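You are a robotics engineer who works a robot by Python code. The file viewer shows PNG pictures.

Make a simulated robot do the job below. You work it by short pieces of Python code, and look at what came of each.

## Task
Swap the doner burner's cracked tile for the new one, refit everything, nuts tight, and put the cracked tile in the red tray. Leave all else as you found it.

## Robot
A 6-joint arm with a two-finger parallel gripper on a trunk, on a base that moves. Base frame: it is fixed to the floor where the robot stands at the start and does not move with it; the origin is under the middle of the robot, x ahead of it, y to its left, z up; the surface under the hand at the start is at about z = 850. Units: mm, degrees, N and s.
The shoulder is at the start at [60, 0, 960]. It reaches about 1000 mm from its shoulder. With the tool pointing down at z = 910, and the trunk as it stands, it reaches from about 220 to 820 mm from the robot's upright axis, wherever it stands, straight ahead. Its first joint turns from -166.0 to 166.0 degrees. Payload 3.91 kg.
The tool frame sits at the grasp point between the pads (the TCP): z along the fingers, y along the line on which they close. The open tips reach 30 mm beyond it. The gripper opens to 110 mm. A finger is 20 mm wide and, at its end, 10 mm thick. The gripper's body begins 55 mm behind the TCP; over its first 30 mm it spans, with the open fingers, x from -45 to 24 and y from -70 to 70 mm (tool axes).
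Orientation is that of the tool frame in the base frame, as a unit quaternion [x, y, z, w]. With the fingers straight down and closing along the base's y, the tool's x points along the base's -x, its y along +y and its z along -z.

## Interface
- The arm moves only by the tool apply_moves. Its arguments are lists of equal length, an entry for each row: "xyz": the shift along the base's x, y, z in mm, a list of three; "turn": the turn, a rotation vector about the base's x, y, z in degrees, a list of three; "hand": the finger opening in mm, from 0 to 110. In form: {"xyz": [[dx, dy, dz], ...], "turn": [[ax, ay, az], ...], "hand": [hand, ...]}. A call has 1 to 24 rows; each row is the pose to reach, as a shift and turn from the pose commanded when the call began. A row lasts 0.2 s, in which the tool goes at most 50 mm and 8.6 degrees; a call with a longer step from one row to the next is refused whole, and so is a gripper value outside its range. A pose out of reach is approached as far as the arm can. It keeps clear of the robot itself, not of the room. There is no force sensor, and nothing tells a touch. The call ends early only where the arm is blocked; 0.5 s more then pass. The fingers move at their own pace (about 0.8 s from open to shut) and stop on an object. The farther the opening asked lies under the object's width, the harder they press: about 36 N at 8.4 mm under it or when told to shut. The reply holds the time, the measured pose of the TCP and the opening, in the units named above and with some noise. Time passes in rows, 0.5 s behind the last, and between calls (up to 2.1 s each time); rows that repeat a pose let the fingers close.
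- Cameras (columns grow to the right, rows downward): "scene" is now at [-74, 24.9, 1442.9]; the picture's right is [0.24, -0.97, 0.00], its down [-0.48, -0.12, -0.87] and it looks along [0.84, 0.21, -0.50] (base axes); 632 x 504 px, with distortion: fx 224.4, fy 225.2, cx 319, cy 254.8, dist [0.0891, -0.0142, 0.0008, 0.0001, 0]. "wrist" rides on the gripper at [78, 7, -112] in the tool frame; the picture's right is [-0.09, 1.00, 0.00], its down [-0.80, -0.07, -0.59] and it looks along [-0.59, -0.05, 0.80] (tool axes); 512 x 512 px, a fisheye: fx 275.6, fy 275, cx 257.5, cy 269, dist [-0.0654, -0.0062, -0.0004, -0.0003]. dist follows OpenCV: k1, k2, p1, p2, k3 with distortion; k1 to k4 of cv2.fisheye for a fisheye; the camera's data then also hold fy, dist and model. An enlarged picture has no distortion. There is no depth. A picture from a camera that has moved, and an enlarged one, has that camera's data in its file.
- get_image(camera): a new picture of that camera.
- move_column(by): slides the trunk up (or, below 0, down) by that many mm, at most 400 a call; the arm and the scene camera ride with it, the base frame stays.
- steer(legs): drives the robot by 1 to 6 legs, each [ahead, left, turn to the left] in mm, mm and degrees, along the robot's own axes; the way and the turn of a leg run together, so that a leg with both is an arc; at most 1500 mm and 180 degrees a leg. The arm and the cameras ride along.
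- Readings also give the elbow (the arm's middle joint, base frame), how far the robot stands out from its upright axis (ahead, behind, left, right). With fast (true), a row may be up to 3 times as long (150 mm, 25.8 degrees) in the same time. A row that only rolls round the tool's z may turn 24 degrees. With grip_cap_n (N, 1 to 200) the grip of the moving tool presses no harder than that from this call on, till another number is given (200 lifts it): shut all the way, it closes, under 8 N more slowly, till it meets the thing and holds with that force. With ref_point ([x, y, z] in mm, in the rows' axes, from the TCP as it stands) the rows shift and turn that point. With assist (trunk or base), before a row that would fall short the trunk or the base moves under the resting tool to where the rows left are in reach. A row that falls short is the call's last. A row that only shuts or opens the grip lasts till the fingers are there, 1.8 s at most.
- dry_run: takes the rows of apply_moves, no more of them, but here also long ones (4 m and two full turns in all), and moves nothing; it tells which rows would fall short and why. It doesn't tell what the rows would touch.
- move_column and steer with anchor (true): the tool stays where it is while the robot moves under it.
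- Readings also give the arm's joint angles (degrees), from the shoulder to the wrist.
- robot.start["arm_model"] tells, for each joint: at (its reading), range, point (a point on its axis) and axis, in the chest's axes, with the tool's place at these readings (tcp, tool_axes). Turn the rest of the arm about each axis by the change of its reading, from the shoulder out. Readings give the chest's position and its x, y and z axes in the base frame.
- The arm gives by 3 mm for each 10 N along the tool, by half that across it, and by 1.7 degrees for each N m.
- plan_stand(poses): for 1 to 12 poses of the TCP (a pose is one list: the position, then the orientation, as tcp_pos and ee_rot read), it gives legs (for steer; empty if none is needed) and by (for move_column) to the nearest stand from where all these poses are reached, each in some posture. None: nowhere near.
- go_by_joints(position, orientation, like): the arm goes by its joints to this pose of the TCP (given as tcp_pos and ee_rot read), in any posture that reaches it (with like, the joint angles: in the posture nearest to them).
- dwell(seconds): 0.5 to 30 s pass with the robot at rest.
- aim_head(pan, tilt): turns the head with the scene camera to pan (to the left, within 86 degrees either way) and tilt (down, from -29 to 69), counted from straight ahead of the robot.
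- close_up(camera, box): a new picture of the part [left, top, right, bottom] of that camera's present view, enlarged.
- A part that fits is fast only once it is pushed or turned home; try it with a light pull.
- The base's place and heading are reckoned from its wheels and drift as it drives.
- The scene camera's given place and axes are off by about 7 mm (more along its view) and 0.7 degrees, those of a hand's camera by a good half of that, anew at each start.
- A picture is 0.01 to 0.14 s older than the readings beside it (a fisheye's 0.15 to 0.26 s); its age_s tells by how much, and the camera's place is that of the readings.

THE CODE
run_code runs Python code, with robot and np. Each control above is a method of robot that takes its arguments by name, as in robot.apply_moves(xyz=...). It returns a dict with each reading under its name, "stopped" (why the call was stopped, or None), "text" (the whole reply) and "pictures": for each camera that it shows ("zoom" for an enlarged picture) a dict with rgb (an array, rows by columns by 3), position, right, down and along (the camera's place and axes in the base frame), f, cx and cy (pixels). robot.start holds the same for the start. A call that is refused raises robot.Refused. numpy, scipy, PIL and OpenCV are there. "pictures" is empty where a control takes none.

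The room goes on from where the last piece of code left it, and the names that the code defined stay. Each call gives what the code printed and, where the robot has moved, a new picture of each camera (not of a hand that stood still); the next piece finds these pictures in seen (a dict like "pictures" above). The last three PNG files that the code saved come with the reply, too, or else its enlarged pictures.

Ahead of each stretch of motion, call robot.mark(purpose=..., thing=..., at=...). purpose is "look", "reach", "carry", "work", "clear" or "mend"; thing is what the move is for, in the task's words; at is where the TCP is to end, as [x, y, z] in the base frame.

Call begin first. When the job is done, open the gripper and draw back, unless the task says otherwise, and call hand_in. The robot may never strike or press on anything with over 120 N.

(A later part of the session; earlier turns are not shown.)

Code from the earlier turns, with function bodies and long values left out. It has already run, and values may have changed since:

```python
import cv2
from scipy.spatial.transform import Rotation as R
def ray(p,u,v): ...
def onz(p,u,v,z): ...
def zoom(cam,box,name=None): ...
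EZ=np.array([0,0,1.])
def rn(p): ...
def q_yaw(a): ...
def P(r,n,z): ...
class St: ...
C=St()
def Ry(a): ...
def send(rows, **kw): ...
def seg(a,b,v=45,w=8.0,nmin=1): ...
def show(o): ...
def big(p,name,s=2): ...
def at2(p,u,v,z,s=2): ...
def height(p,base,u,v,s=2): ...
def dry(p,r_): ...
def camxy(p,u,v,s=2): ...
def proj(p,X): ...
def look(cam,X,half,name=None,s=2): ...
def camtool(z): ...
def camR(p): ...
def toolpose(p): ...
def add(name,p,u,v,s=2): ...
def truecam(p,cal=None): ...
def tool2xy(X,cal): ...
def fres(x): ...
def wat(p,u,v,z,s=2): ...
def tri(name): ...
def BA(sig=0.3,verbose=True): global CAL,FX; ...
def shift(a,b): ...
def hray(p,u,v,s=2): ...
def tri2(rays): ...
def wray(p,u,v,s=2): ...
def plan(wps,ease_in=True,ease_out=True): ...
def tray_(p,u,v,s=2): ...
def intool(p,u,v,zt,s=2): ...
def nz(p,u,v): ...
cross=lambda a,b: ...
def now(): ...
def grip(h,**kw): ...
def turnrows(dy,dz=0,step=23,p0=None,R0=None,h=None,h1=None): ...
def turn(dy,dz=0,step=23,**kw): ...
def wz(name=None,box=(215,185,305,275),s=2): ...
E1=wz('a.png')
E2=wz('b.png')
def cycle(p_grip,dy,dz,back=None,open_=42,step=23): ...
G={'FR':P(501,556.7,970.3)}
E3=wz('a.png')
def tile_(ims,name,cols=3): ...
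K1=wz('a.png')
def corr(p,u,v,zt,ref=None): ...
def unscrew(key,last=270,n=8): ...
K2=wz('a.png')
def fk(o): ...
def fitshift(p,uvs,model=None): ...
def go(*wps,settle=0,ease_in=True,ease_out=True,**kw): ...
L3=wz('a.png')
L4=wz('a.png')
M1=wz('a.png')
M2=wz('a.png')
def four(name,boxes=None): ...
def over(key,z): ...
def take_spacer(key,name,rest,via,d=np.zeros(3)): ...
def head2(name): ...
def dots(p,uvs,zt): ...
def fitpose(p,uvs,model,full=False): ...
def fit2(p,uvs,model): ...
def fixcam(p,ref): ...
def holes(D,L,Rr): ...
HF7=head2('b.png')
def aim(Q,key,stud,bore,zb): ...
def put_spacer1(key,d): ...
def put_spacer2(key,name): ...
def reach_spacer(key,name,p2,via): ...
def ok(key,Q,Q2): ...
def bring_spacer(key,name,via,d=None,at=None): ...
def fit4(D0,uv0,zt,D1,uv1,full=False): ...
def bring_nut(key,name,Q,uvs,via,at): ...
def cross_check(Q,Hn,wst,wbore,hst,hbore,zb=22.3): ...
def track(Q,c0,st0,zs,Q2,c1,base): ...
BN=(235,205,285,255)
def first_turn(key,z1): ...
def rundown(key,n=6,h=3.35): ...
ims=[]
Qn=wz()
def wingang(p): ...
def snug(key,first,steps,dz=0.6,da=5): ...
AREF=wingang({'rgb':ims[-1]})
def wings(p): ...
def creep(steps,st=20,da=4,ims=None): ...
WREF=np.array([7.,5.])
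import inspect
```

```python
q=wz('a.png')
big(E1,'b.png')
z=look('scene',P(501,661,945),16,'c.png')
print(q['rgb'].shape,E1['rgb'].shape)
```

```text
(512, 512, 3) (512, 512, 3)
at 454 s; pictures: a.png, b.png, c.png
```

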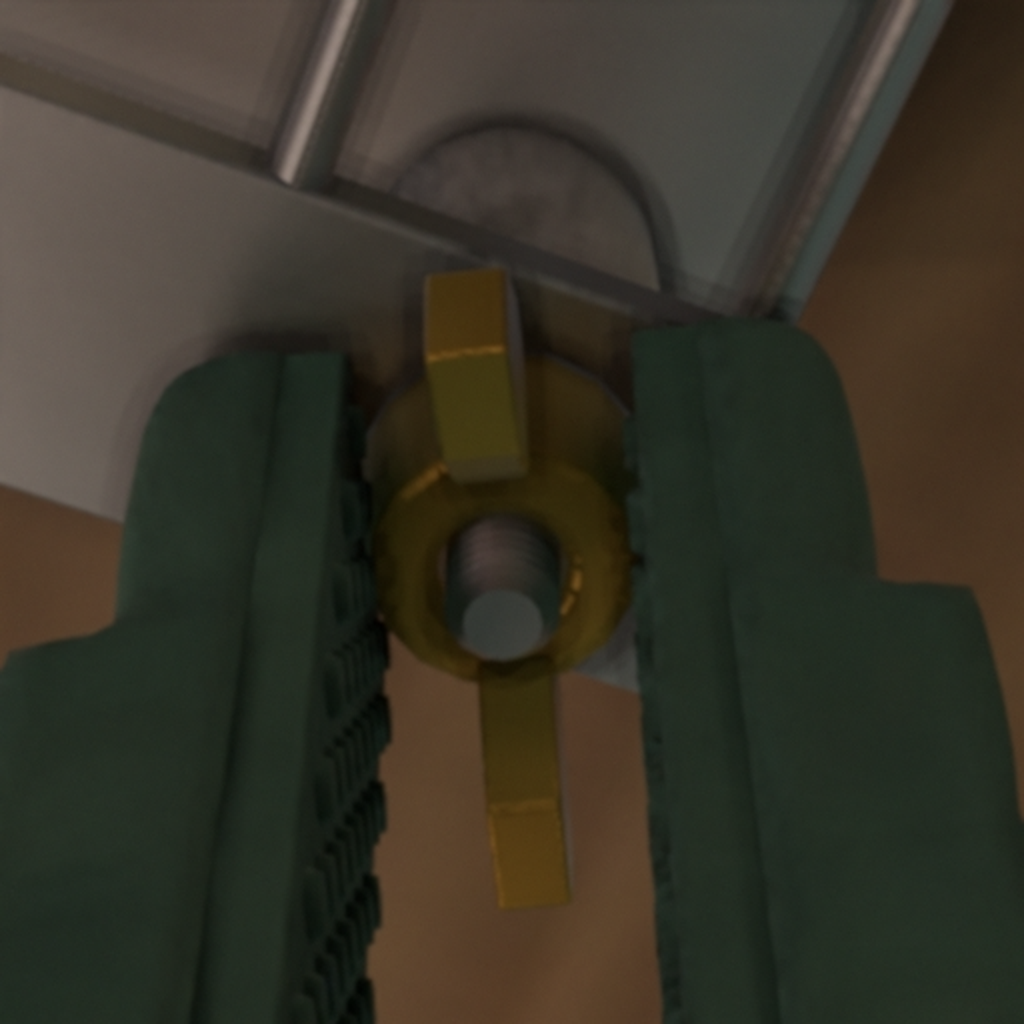

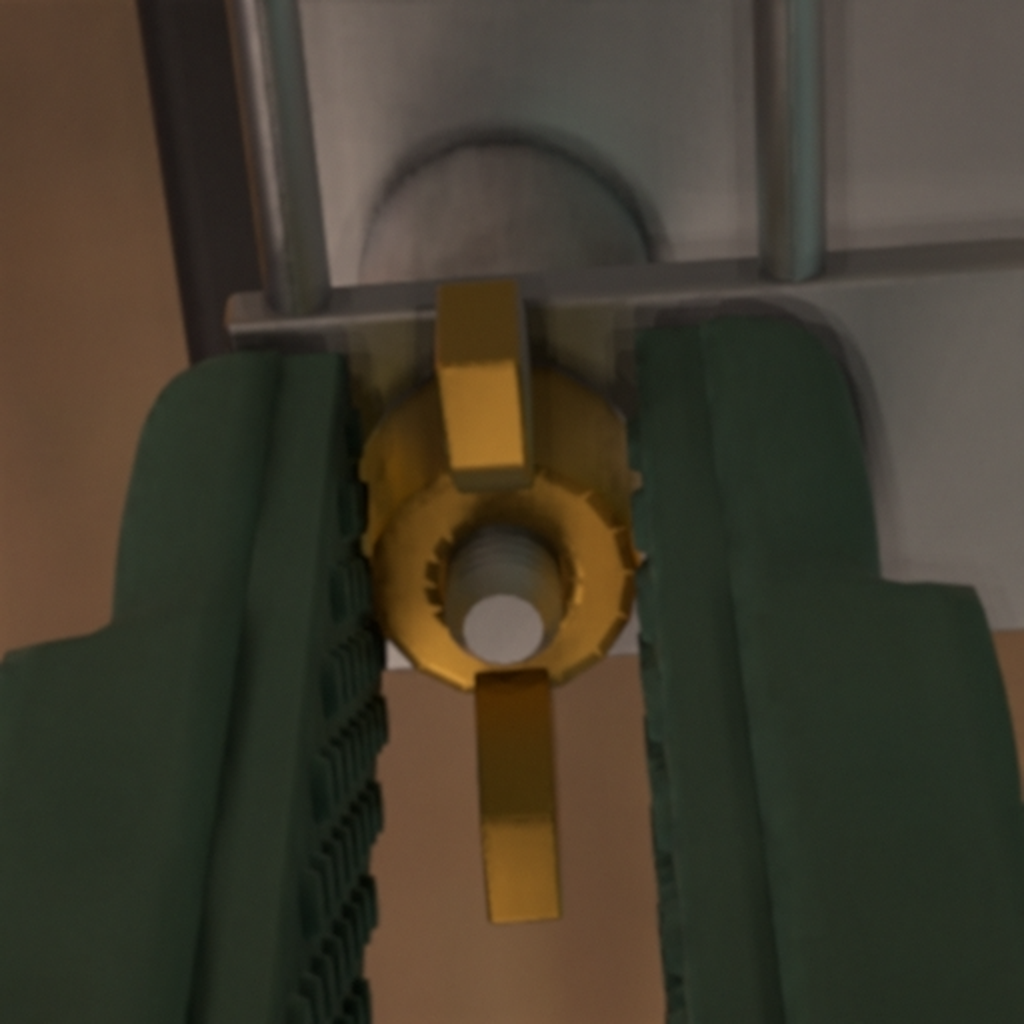

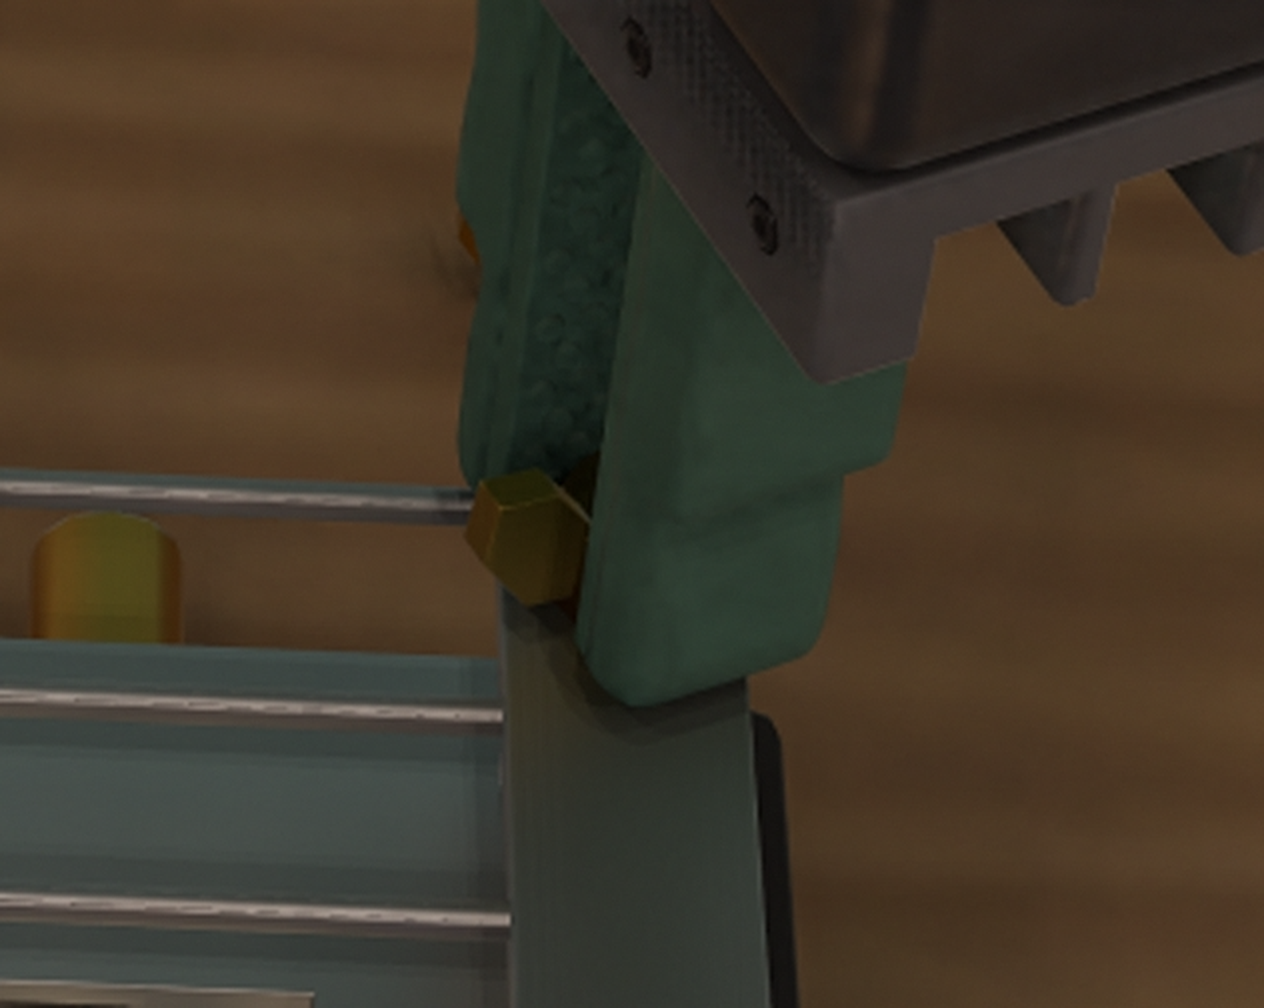

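```python
robot.mark(purpose='work',thing='back right wing nut',at=[float(x) for x in C.p])
Qa=q
o=send([(C.p,R.from_euler('z',-t,degrees=True)*C.R,4) for t in (10,30,50,65,70,70,70)]);now()
print(o['joint angles'],o['width'],o['ee_rot'],(R.from_quat(o['ee_rot'])*C.R.inv()).as_rotvec(degrees=True))
q=wz('a.png')
```

```text
t 455.3 cmd [501.2 661.  970.8] yaw -95.6 fk-cmd [-0.7 -2.6  0.3] tcp-cmd [-2.5 -1.2 -0.5] rot [ 0.1  0.2 -0.5] w 13.4 j7 160.3 cz 959.6 
[-64.5, 13.1, 0.0, 105.1, 0.3, 61.8, 160.3] 13.4 [0.744, 0.669, -0.001, -0.002] [ 0.09275565  0.23870637 -0.47665135]
at 455 s; pictures: scene, wrist, a.png
```

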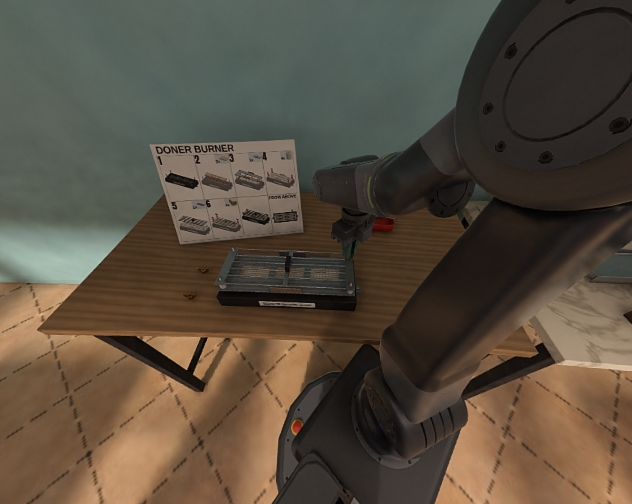

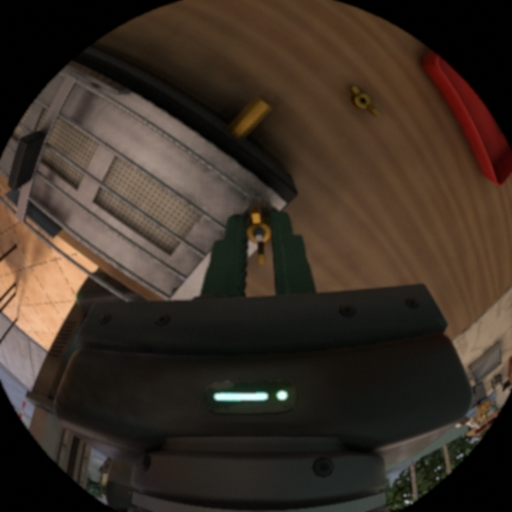

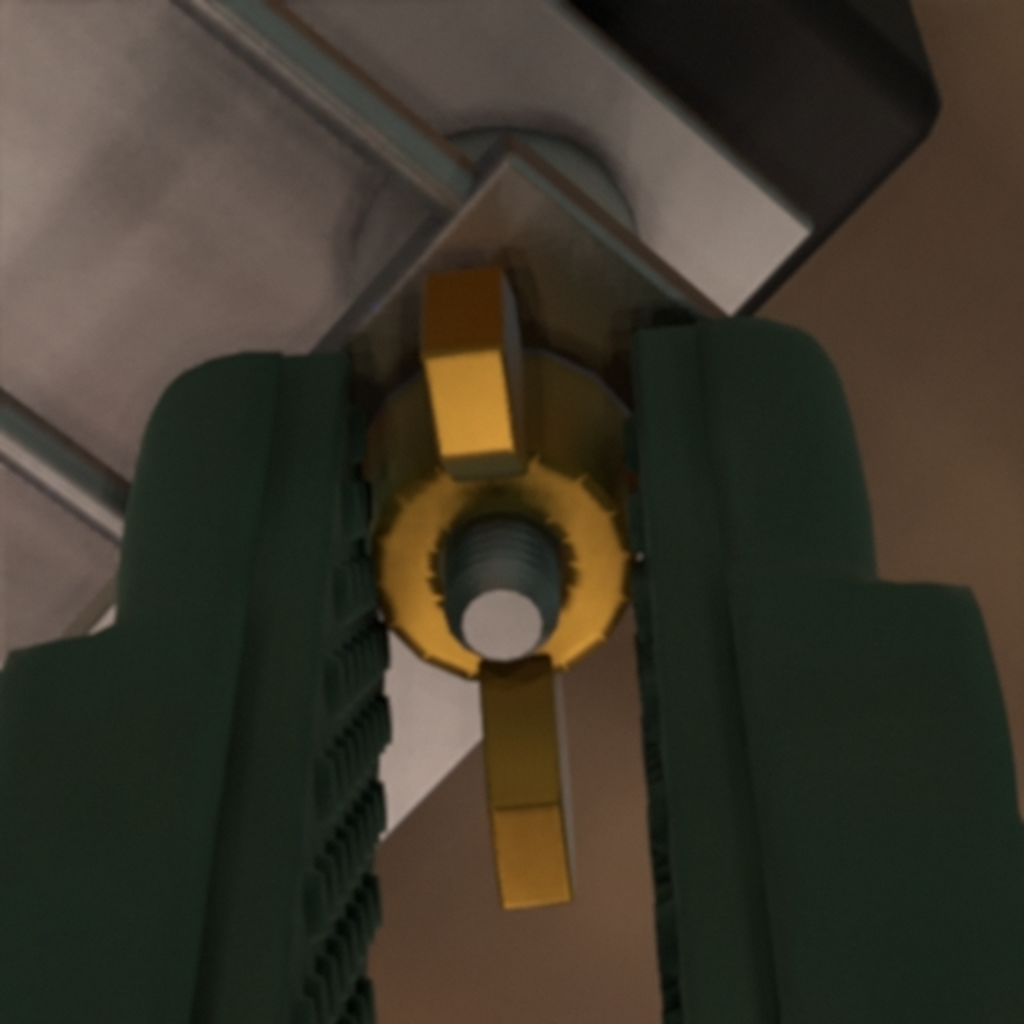

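```python
Qb=q
def lst(name,v,d=0):
    if isinstance(v,dict) and 'rgb' in v:
        t=v.get('read',{}).get('time') if 'read' in v else None
        c=np.round(rn(v['cmd'][0]),1) if 'cmd' in v else None
        print(name,v['rgb'].shape,round(v['f']),t,c)
    elif isinstance(v,dict) and d<2:
        for k,x in v.items(): lst(f'{name}[{k}]',x,d+1)
    elif isinstance(v,(list,tuple)) and d<2 and len(v)<30:
        for k,x in enumerate(v): lst(f'{name}[{k}]',x,d+1)
for k,v in list(globals().items()):
    if not k.startswith('_'): lst(k,v)
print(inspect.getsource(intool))
```

```text
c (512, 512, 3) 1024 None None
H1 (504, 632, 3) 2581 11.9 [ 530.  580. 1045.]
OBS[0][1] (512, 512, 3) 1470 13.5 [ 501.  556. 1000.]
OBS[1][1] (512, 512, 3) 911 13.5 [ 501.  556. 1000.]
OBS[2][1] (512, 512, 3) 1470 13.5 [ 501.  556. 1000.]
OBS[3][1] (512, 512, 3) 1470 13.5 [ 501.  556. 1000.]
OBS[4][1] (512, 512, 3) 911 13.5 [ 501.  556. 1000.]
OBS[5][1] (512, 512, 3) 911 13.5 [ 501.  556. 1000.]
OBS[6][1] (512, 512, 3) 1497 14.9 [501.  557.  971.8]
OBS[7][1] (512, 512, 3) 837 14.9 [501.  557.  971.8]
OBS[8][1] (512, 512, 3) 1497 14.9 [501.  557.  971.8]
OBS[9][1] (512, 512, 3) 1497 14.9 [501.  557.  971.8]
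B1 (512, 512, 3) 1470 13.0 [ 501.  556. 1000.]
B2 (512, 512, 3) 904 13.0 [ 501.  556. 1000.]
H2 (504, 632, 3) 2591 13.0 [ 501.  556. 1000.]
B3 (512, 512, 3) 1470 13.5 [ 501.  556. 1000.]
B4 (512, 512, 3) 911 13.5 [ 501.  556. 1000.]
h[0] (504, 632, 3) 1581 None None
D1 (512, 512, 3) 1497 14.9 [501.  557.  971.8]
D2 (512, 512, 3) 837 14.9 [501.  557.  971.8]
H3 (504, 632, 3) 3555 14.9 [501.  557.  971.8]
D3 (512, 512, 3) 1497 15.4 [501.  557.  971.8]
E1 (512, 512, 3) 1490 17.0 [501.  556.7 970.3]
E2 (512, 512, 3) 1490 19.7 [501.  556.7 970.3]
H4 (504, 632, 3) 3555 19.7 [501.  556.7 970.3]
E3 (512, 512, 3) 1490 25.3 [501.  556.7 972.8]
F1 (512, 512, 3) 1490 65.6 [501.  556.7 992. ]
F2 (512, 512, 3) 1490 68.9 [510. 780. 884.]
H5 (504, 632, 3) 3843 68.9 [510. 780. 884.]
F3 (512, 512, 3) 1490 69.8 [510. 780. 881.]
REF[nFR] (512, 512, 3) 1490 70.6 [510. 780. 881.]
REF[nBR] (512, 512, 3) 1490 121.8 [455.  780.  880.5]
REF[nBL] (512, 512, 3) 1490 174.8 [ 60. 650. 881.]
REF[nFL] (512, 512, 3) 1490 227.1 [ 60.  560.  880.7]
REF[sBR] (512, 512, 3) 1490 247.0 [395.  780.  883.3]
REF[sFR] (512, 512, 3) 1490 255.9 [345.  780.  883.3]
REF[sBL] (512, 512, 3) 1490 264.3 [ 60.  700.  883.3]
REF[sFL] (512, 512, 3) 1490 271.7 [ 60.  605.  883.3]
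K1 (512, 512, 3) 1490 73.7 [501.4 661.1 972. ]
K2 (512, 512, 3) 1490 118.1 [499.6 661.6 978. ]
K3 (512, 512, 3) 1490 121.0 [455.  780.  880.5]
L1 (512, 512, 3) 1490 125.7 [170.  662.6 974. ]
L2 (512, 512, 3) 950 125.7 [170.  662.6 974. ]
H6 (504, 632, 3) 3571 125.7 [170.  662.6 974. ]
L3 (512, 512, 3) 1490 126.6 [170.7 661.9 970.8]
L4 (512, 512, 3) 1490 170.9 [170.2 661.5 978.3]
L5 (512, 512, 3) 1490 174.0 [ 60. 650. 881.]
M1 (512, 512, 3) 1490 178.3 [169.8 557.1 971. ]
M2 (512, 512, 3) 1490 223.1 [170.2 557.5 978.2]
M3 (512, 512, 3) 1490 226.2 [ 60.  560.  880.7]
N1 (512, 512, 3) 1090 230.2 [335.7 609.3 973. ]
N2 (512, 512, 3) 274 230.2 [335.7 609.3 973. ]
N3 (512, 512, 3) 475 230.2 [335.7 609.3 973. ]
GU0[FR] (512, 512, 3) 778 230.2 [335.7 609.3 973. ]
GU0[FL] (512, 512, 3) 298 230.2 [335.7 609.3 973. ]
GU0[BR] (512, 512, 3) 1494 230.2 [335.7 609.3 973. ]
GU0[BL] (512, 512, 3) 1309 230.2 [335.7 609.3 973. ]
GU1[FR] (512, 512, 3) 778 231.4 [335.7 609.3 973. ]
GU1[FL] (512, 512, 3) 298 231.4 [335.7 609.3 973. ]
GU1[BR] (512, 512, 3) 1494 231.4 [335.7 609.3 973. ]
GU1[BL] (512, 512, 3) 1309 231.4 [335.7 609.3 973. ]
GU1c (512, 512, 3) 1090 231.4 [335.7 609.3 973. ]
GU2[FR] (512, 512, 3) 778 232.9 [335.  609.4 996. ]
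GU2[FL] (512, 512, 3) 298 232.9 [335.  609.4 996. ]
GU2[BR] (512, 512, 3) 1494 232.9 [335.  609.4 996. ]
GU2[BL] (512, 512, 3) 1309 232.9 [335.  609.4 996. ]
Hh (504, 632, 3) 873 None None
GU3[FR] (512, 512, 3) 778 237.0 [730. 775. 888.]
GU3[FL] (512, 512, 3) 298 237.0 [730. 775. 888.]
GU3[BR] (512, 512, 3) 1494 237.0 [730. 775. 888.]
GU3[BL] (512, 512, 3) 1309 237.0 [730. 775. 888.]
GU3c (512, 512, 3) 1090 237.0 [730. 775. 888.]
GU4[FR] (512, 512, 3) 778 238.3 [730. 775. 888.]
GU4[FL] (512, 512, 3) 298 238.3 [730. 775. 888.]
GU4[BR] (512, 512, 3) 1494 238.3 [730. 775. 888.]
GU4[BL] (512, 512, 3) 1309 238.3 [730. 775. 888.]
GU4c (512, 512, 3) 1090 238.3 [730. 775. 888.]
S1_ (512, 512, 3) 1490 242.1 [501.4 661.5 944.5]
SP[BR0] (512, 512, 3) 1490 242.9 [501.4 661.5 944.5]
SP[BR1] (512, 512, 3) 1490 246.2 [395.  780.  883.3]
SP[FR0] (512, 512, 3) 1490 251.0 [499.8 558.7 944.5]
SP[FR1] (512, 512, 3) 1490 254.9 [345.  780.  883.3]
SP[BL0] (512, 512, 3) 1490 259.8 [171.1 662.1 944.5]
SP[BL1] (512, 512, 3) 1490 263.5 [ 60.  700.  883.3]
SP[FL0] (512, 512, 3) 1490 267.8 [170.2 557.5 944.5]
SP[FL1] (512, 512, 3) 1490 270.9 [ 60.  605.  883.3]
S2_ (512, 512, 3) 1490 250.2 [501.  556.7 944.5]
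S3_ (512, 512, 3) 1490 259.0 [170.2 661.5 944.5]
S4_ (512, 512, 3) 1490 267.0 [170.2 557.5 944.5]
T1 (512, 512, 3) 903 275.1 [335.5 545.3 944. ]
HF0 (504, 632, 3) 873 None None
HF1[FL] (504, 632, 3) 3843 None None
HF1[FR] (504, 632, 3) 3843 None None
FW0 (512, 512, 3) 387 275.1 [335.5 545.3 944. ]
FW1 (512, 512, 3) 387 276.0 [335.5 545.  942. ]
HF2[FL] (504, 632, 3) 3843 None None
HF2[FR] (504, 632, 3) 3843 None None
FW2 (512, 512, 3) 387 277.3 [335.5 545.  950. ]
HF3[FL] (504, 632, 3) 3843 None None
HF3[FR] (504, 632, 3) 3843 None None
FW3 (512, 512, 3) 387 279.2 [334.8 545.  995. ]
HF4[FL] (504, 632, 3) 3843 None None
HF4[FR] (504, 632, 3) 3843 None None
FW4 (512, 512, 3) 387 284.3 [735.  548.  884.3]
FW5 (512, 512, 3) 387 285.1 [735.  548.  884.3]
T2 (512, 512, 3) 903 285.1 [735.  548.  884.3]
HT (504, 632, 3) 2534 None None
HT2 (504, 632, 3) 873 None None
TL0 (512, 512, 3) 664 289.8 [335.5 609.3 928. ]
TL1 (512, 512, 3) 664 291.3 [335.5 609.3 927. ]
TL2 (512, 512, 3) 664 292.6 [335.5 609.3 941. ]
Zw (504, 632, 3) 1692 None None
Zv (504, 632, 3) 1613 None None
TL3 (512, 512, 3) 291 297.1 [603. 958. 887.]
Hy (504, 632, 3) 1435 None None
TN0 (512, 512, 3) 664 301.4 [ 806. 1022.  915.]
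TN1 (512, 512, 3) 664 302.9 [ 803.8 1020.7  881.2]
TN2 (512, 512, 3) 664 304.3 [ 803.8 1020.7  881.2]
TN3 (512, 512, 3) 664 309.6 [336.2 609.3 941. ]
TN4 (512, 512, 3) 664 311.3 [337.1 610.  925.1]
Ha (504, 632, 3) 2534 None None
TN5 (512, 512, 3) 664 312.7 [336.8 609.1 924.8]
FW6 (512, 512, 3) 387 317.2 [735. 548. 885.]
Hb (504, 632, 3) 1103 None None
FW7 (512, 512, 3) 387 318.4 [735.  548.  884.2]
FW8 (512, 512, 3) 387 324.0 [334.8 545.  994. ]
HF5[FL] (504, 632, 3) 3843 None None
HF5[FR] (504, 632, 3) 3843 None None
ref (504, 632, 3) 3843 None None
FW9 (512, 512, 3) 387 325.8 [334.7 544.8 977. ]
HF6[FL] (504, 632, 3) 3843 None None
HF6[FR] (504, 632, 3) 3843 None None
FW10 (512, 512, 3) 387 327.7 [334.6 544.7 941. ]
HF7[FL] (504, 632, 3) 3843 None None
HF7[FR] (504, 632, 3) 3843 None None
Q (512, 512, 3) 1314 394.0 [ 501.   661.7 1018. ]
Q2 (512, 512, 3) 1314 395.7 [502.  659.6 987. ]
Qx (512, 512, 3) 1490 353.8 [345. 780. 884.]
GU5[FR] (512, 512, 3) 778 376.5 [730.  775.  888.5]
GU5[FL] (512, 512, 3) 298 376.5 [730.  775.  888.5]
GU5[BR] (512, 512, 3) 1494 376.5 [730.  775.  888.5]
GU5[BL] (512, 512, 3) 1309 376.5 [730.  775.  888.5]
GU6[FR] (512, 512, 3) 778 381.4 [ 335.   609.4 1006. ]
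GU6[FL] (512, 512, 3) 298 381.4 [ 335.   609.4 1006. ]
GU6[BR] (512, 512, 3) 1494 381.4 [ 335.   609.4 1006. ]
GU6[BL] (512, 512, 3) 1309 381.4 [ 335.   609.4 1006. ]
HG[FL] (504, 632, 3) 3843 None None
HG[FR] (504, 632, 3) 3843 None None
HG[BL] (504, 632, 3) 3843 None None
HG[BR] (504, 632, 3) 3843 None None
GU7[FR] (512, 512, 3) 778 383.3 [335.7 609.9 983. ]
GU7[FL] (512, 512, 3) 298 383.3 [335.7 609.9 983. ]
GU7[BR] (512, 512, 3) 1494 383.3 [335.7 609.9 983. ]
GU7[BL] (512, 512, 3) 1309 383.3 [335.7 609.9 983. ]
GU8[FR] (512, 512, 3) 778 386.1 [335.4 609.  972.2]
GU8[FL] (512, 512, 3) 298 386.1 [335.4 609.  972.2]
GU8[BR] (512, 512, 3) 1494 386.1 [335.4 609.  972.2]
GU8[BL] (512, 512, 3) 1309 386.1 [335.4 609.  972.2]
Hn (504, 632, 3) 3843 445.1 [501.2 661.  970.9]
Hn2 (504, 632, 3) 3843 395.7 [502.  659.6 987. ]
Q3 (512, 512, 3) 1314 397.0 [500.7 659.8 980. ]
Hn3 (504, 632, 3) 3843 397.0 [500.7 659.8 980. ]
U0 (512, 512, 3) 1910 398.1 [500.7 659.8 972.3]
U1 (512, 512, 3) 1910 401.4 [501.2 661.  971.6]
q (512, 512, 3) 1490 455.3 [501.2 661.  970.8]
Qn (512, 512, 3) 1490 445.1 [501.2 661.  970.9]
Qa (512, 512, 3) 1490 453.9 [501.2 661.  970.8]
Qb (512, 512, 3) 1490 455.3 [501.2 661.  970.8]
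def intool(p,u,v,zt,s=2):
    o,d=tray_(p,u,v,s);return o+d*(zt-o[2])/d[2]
at 455 s; pictures: none, as the robot has not moved
```

```python
tile_([K1['rgb'],L3['rgb'],M1['rgb'],E1['rgb'],E2['rgb'],E3['rgb']],'a.png',3)
tile_([K2['rgb'],L4['rgb'],M2['rgb'],Qn['rgb'],Qa['rgb'],Qb['rgb']],'b.png',3)
zoom('scene',[150,135,310,250],'c.png')
```

```text
at 455 s; pictures: a.png, b.png, c.png
```

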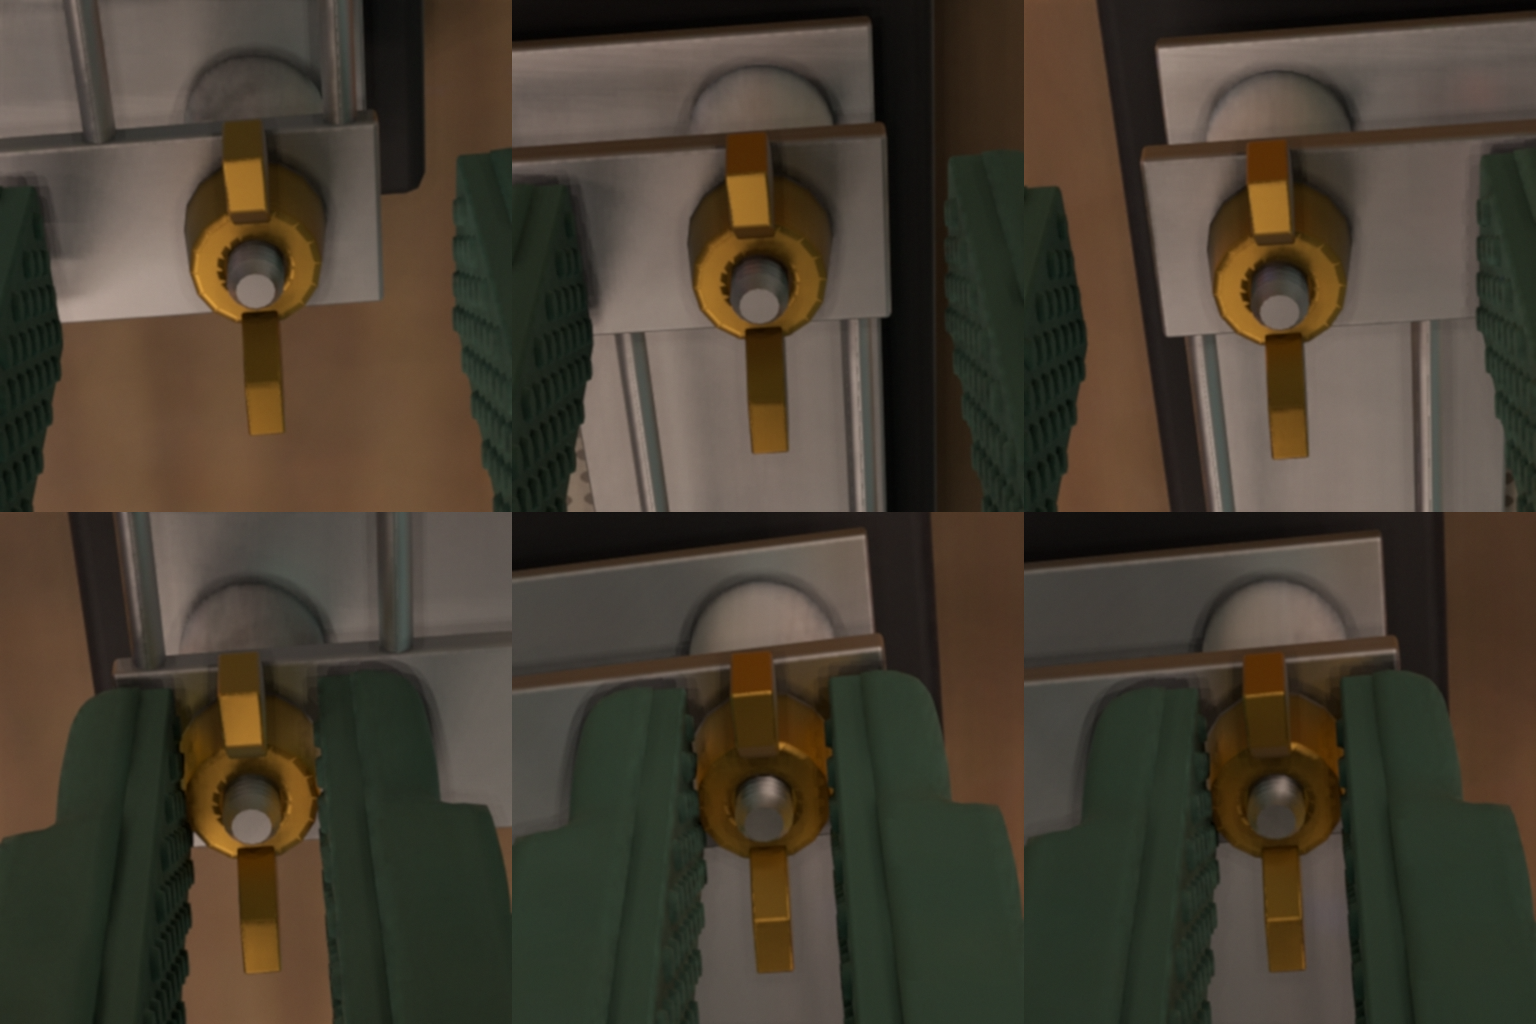

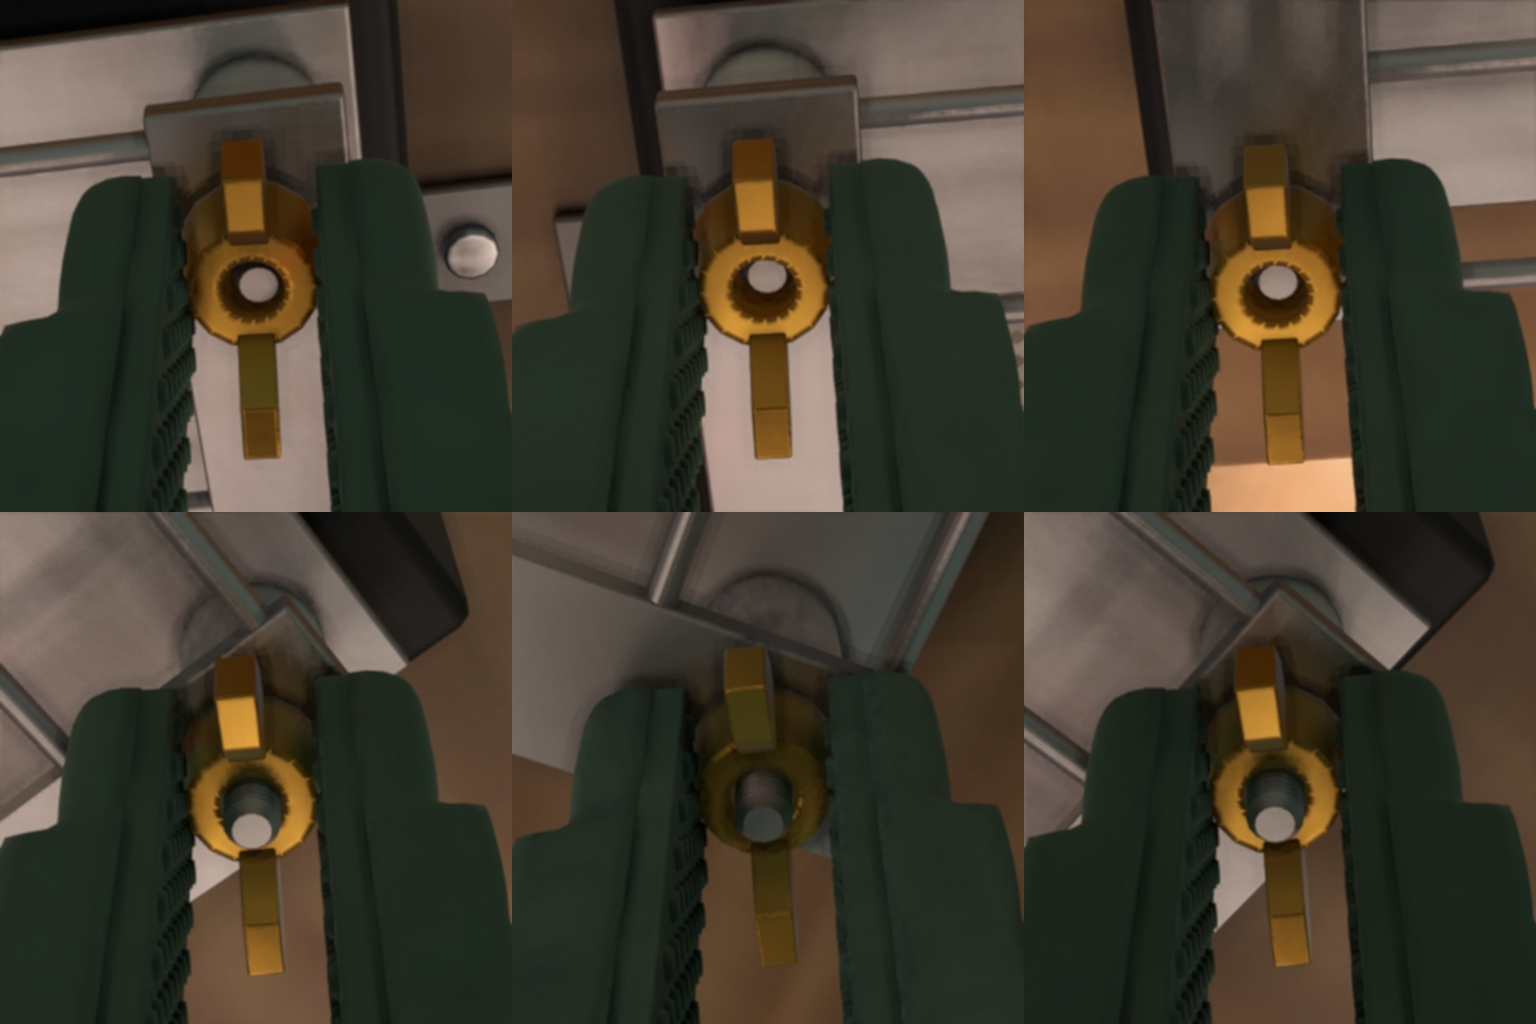

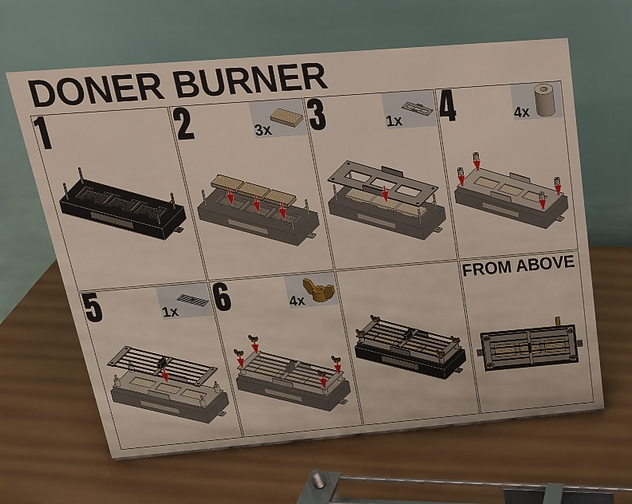

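```python
cur={}
for k,(r_,n_) in dict(FL=(170.2,557.5),FR=(501,557.5),BL=(170.2,661.5)).items():
    cur[k]=look('scene',P(r_,n_,930),14)
tile_([cur['FL']['rgb'],cur['FR']['rgb'],HF7['FL']['rgb'],HF7['FR']['rgb']],'a.png',2)
z=zoom('scene',[205,235,370,315],'b.png')
big(z,'b.png')
big(cur['BL'],'c.png')
```

```text
at 455 s; pictures: a.png, b.png, c.png
```

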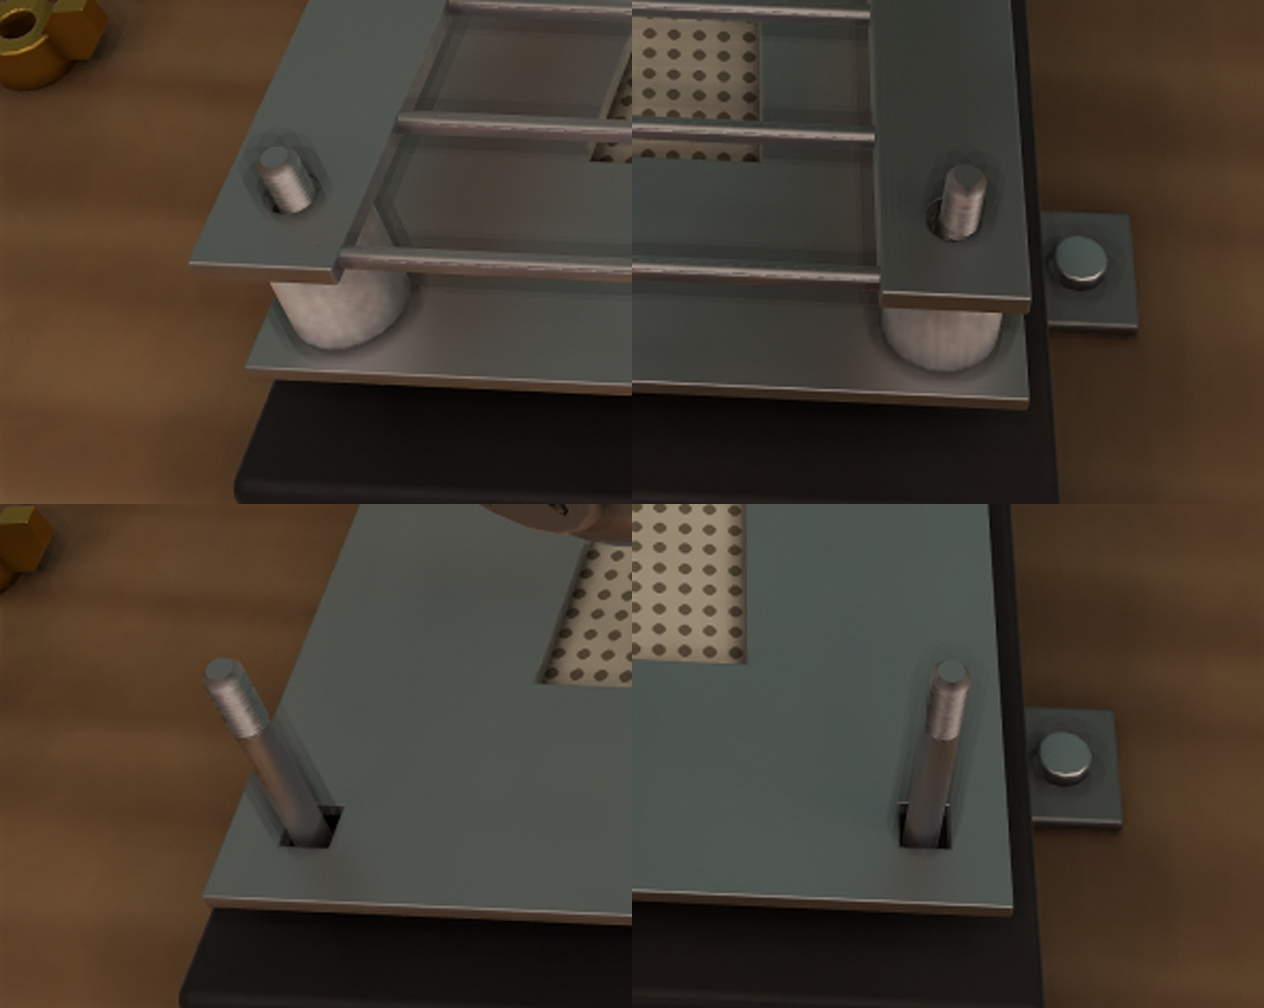

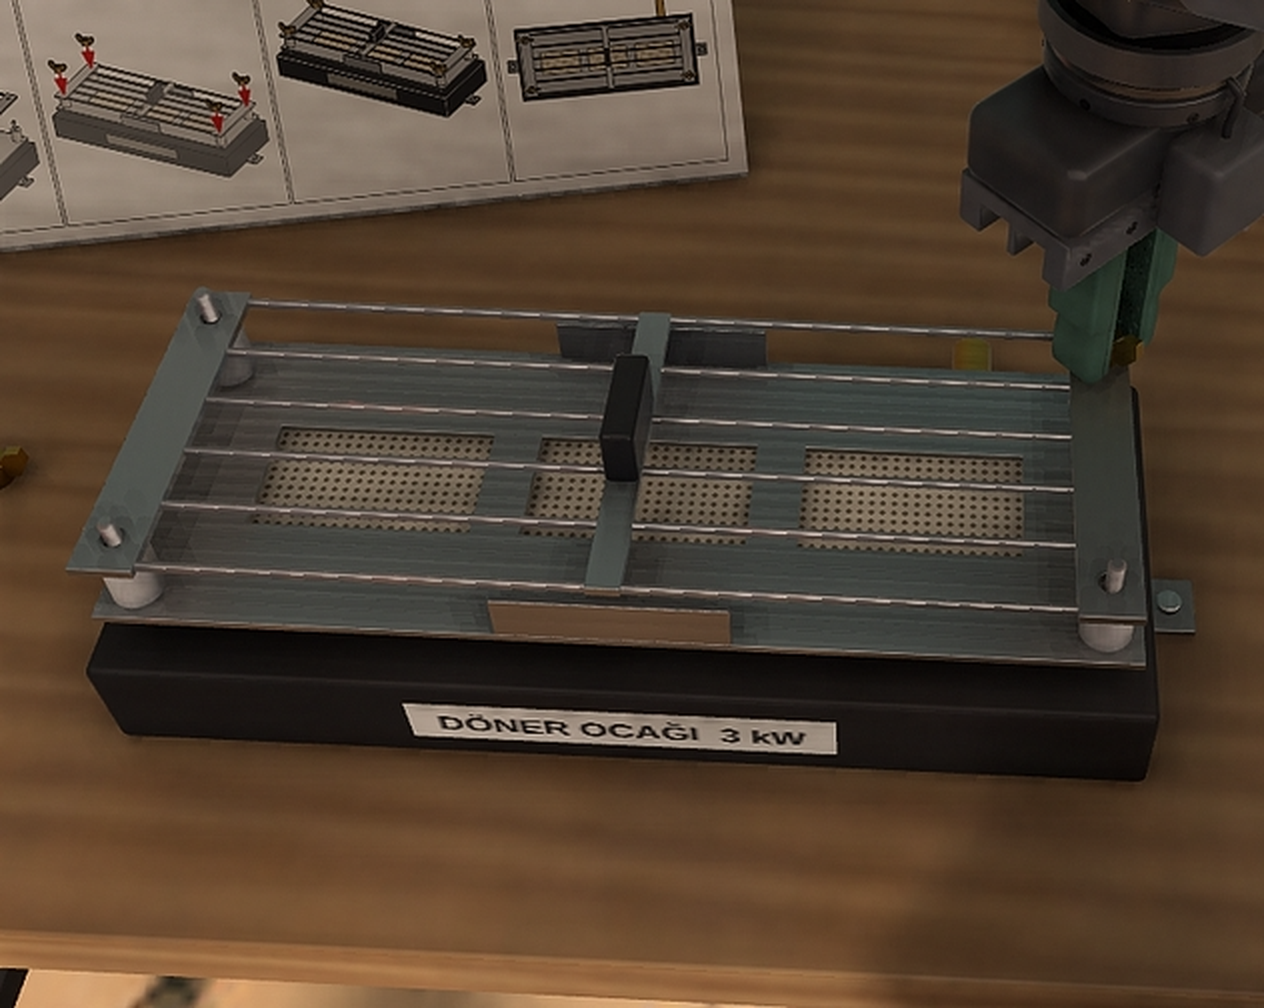

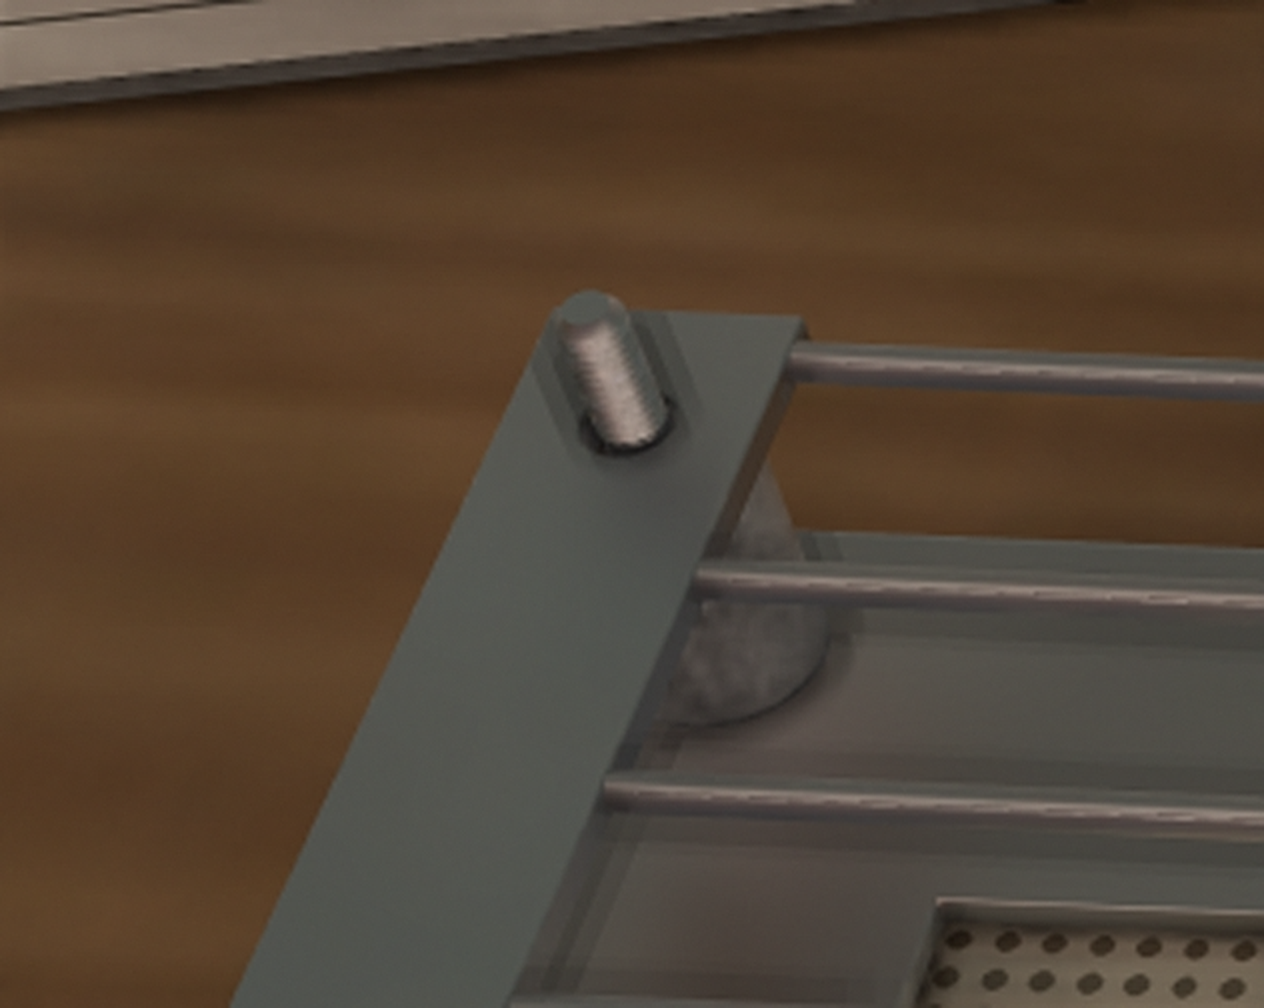

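```python
def match(ref,img,c,hw=16,s=60):
    g=lambda im:cv2.cvtColor(im,cv2.COLOR_RGB2GRAY).astype(np.float32)
    x,y=c;T=g(ref)[y-hw:y+hw+1,x-hw:x+hw+1];I=g(img)
    x0,y0=max(0,x-hw-s),max(0,y-hw-s);S=I[y0:y+hw+s+1,x0:x+hw+s+1]
    m=cv2.matchTemplate(S,T,cv2.TM_CCOEFF_NORMED);_,mx,_,(a,b)=cv2.minMaxLoc(m)
    sp=lambda l,c_,r:(l-r)/(2*(l-2*c_+r))
    try: da,db=sp(*m[b,a-1:a+2]),sp(*m[b-1:b+2,a])
    except Exception: da=db=0
    return np.array([x0+a+hw+da-x,y0+b+hw+db-y]),round(mx,2)
FE={'FL':dict(tip=(222,166),frame=(210,392),body=(188,484)),'FR':dict(tip=(320,168),frame=(376,404),body=(432,255))}
def lift(show=None):
    out={};ims=[]
    for k,(r_,n_) in dict(FL=(170.2,557.5),FR=(501,557.5)).items():
        p=look('scene',P(r_,n_,930),14);ims.append(p['rgb'])
        d={f:match(HF7[k]['rgb'],p['rgb'],c,14,70) for f,c in FE[k].items()}
        print(k,'frame-tip',np.round(d['frame'][0]-d['tip'][0],1),'body-tip',np.round(d['body'][0]-d['tip'][0],1),[v[1] for v in d.values()])
        out[k]=p
    if show: tile_(ims+[HF7['FL']['rgb'],HF7['FR']['rgb']],show,2)
    return out
LF0=lift()
robot.mark(purpose='mend',thing='back right wing nut',at=[float(x) for x in C.p])
rows=turnrows(135,0.2,20);send(rows+[rows[-1]]);now()
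LF1=lift('a.png');q=wz('b.png')
```

```text
FL frame-tip [  5.7 -14.8] body-tip [-1.   0.3] [0.92, 0.9, 0.99]
FR frame-tip [-9.7 23.8] body-tip [-9.6 35.9] [0.66, 0.97, 0.96]
t 457.4 cmd [501.2 661.  971. ] yaw 39.4 fk-cmd [-0.4 -3.   0.3] tcp-cmd [-2.6 -0.9 -0.2] rot [ 0.1  0.  -0.1] w 13.3 j7 25.1 cz 959.6 
FL frame-tip [  5.2 -11.3] body-tip [-1.1  0.3] [0.91, 0.91, 0.99]
FR frame-tip [-11.8  29.1] body-tip [-11.2  36.1] [0.67, 0.97, 0.95]
at 457 s; pictures: scene, wrist, a.png, b.png
```

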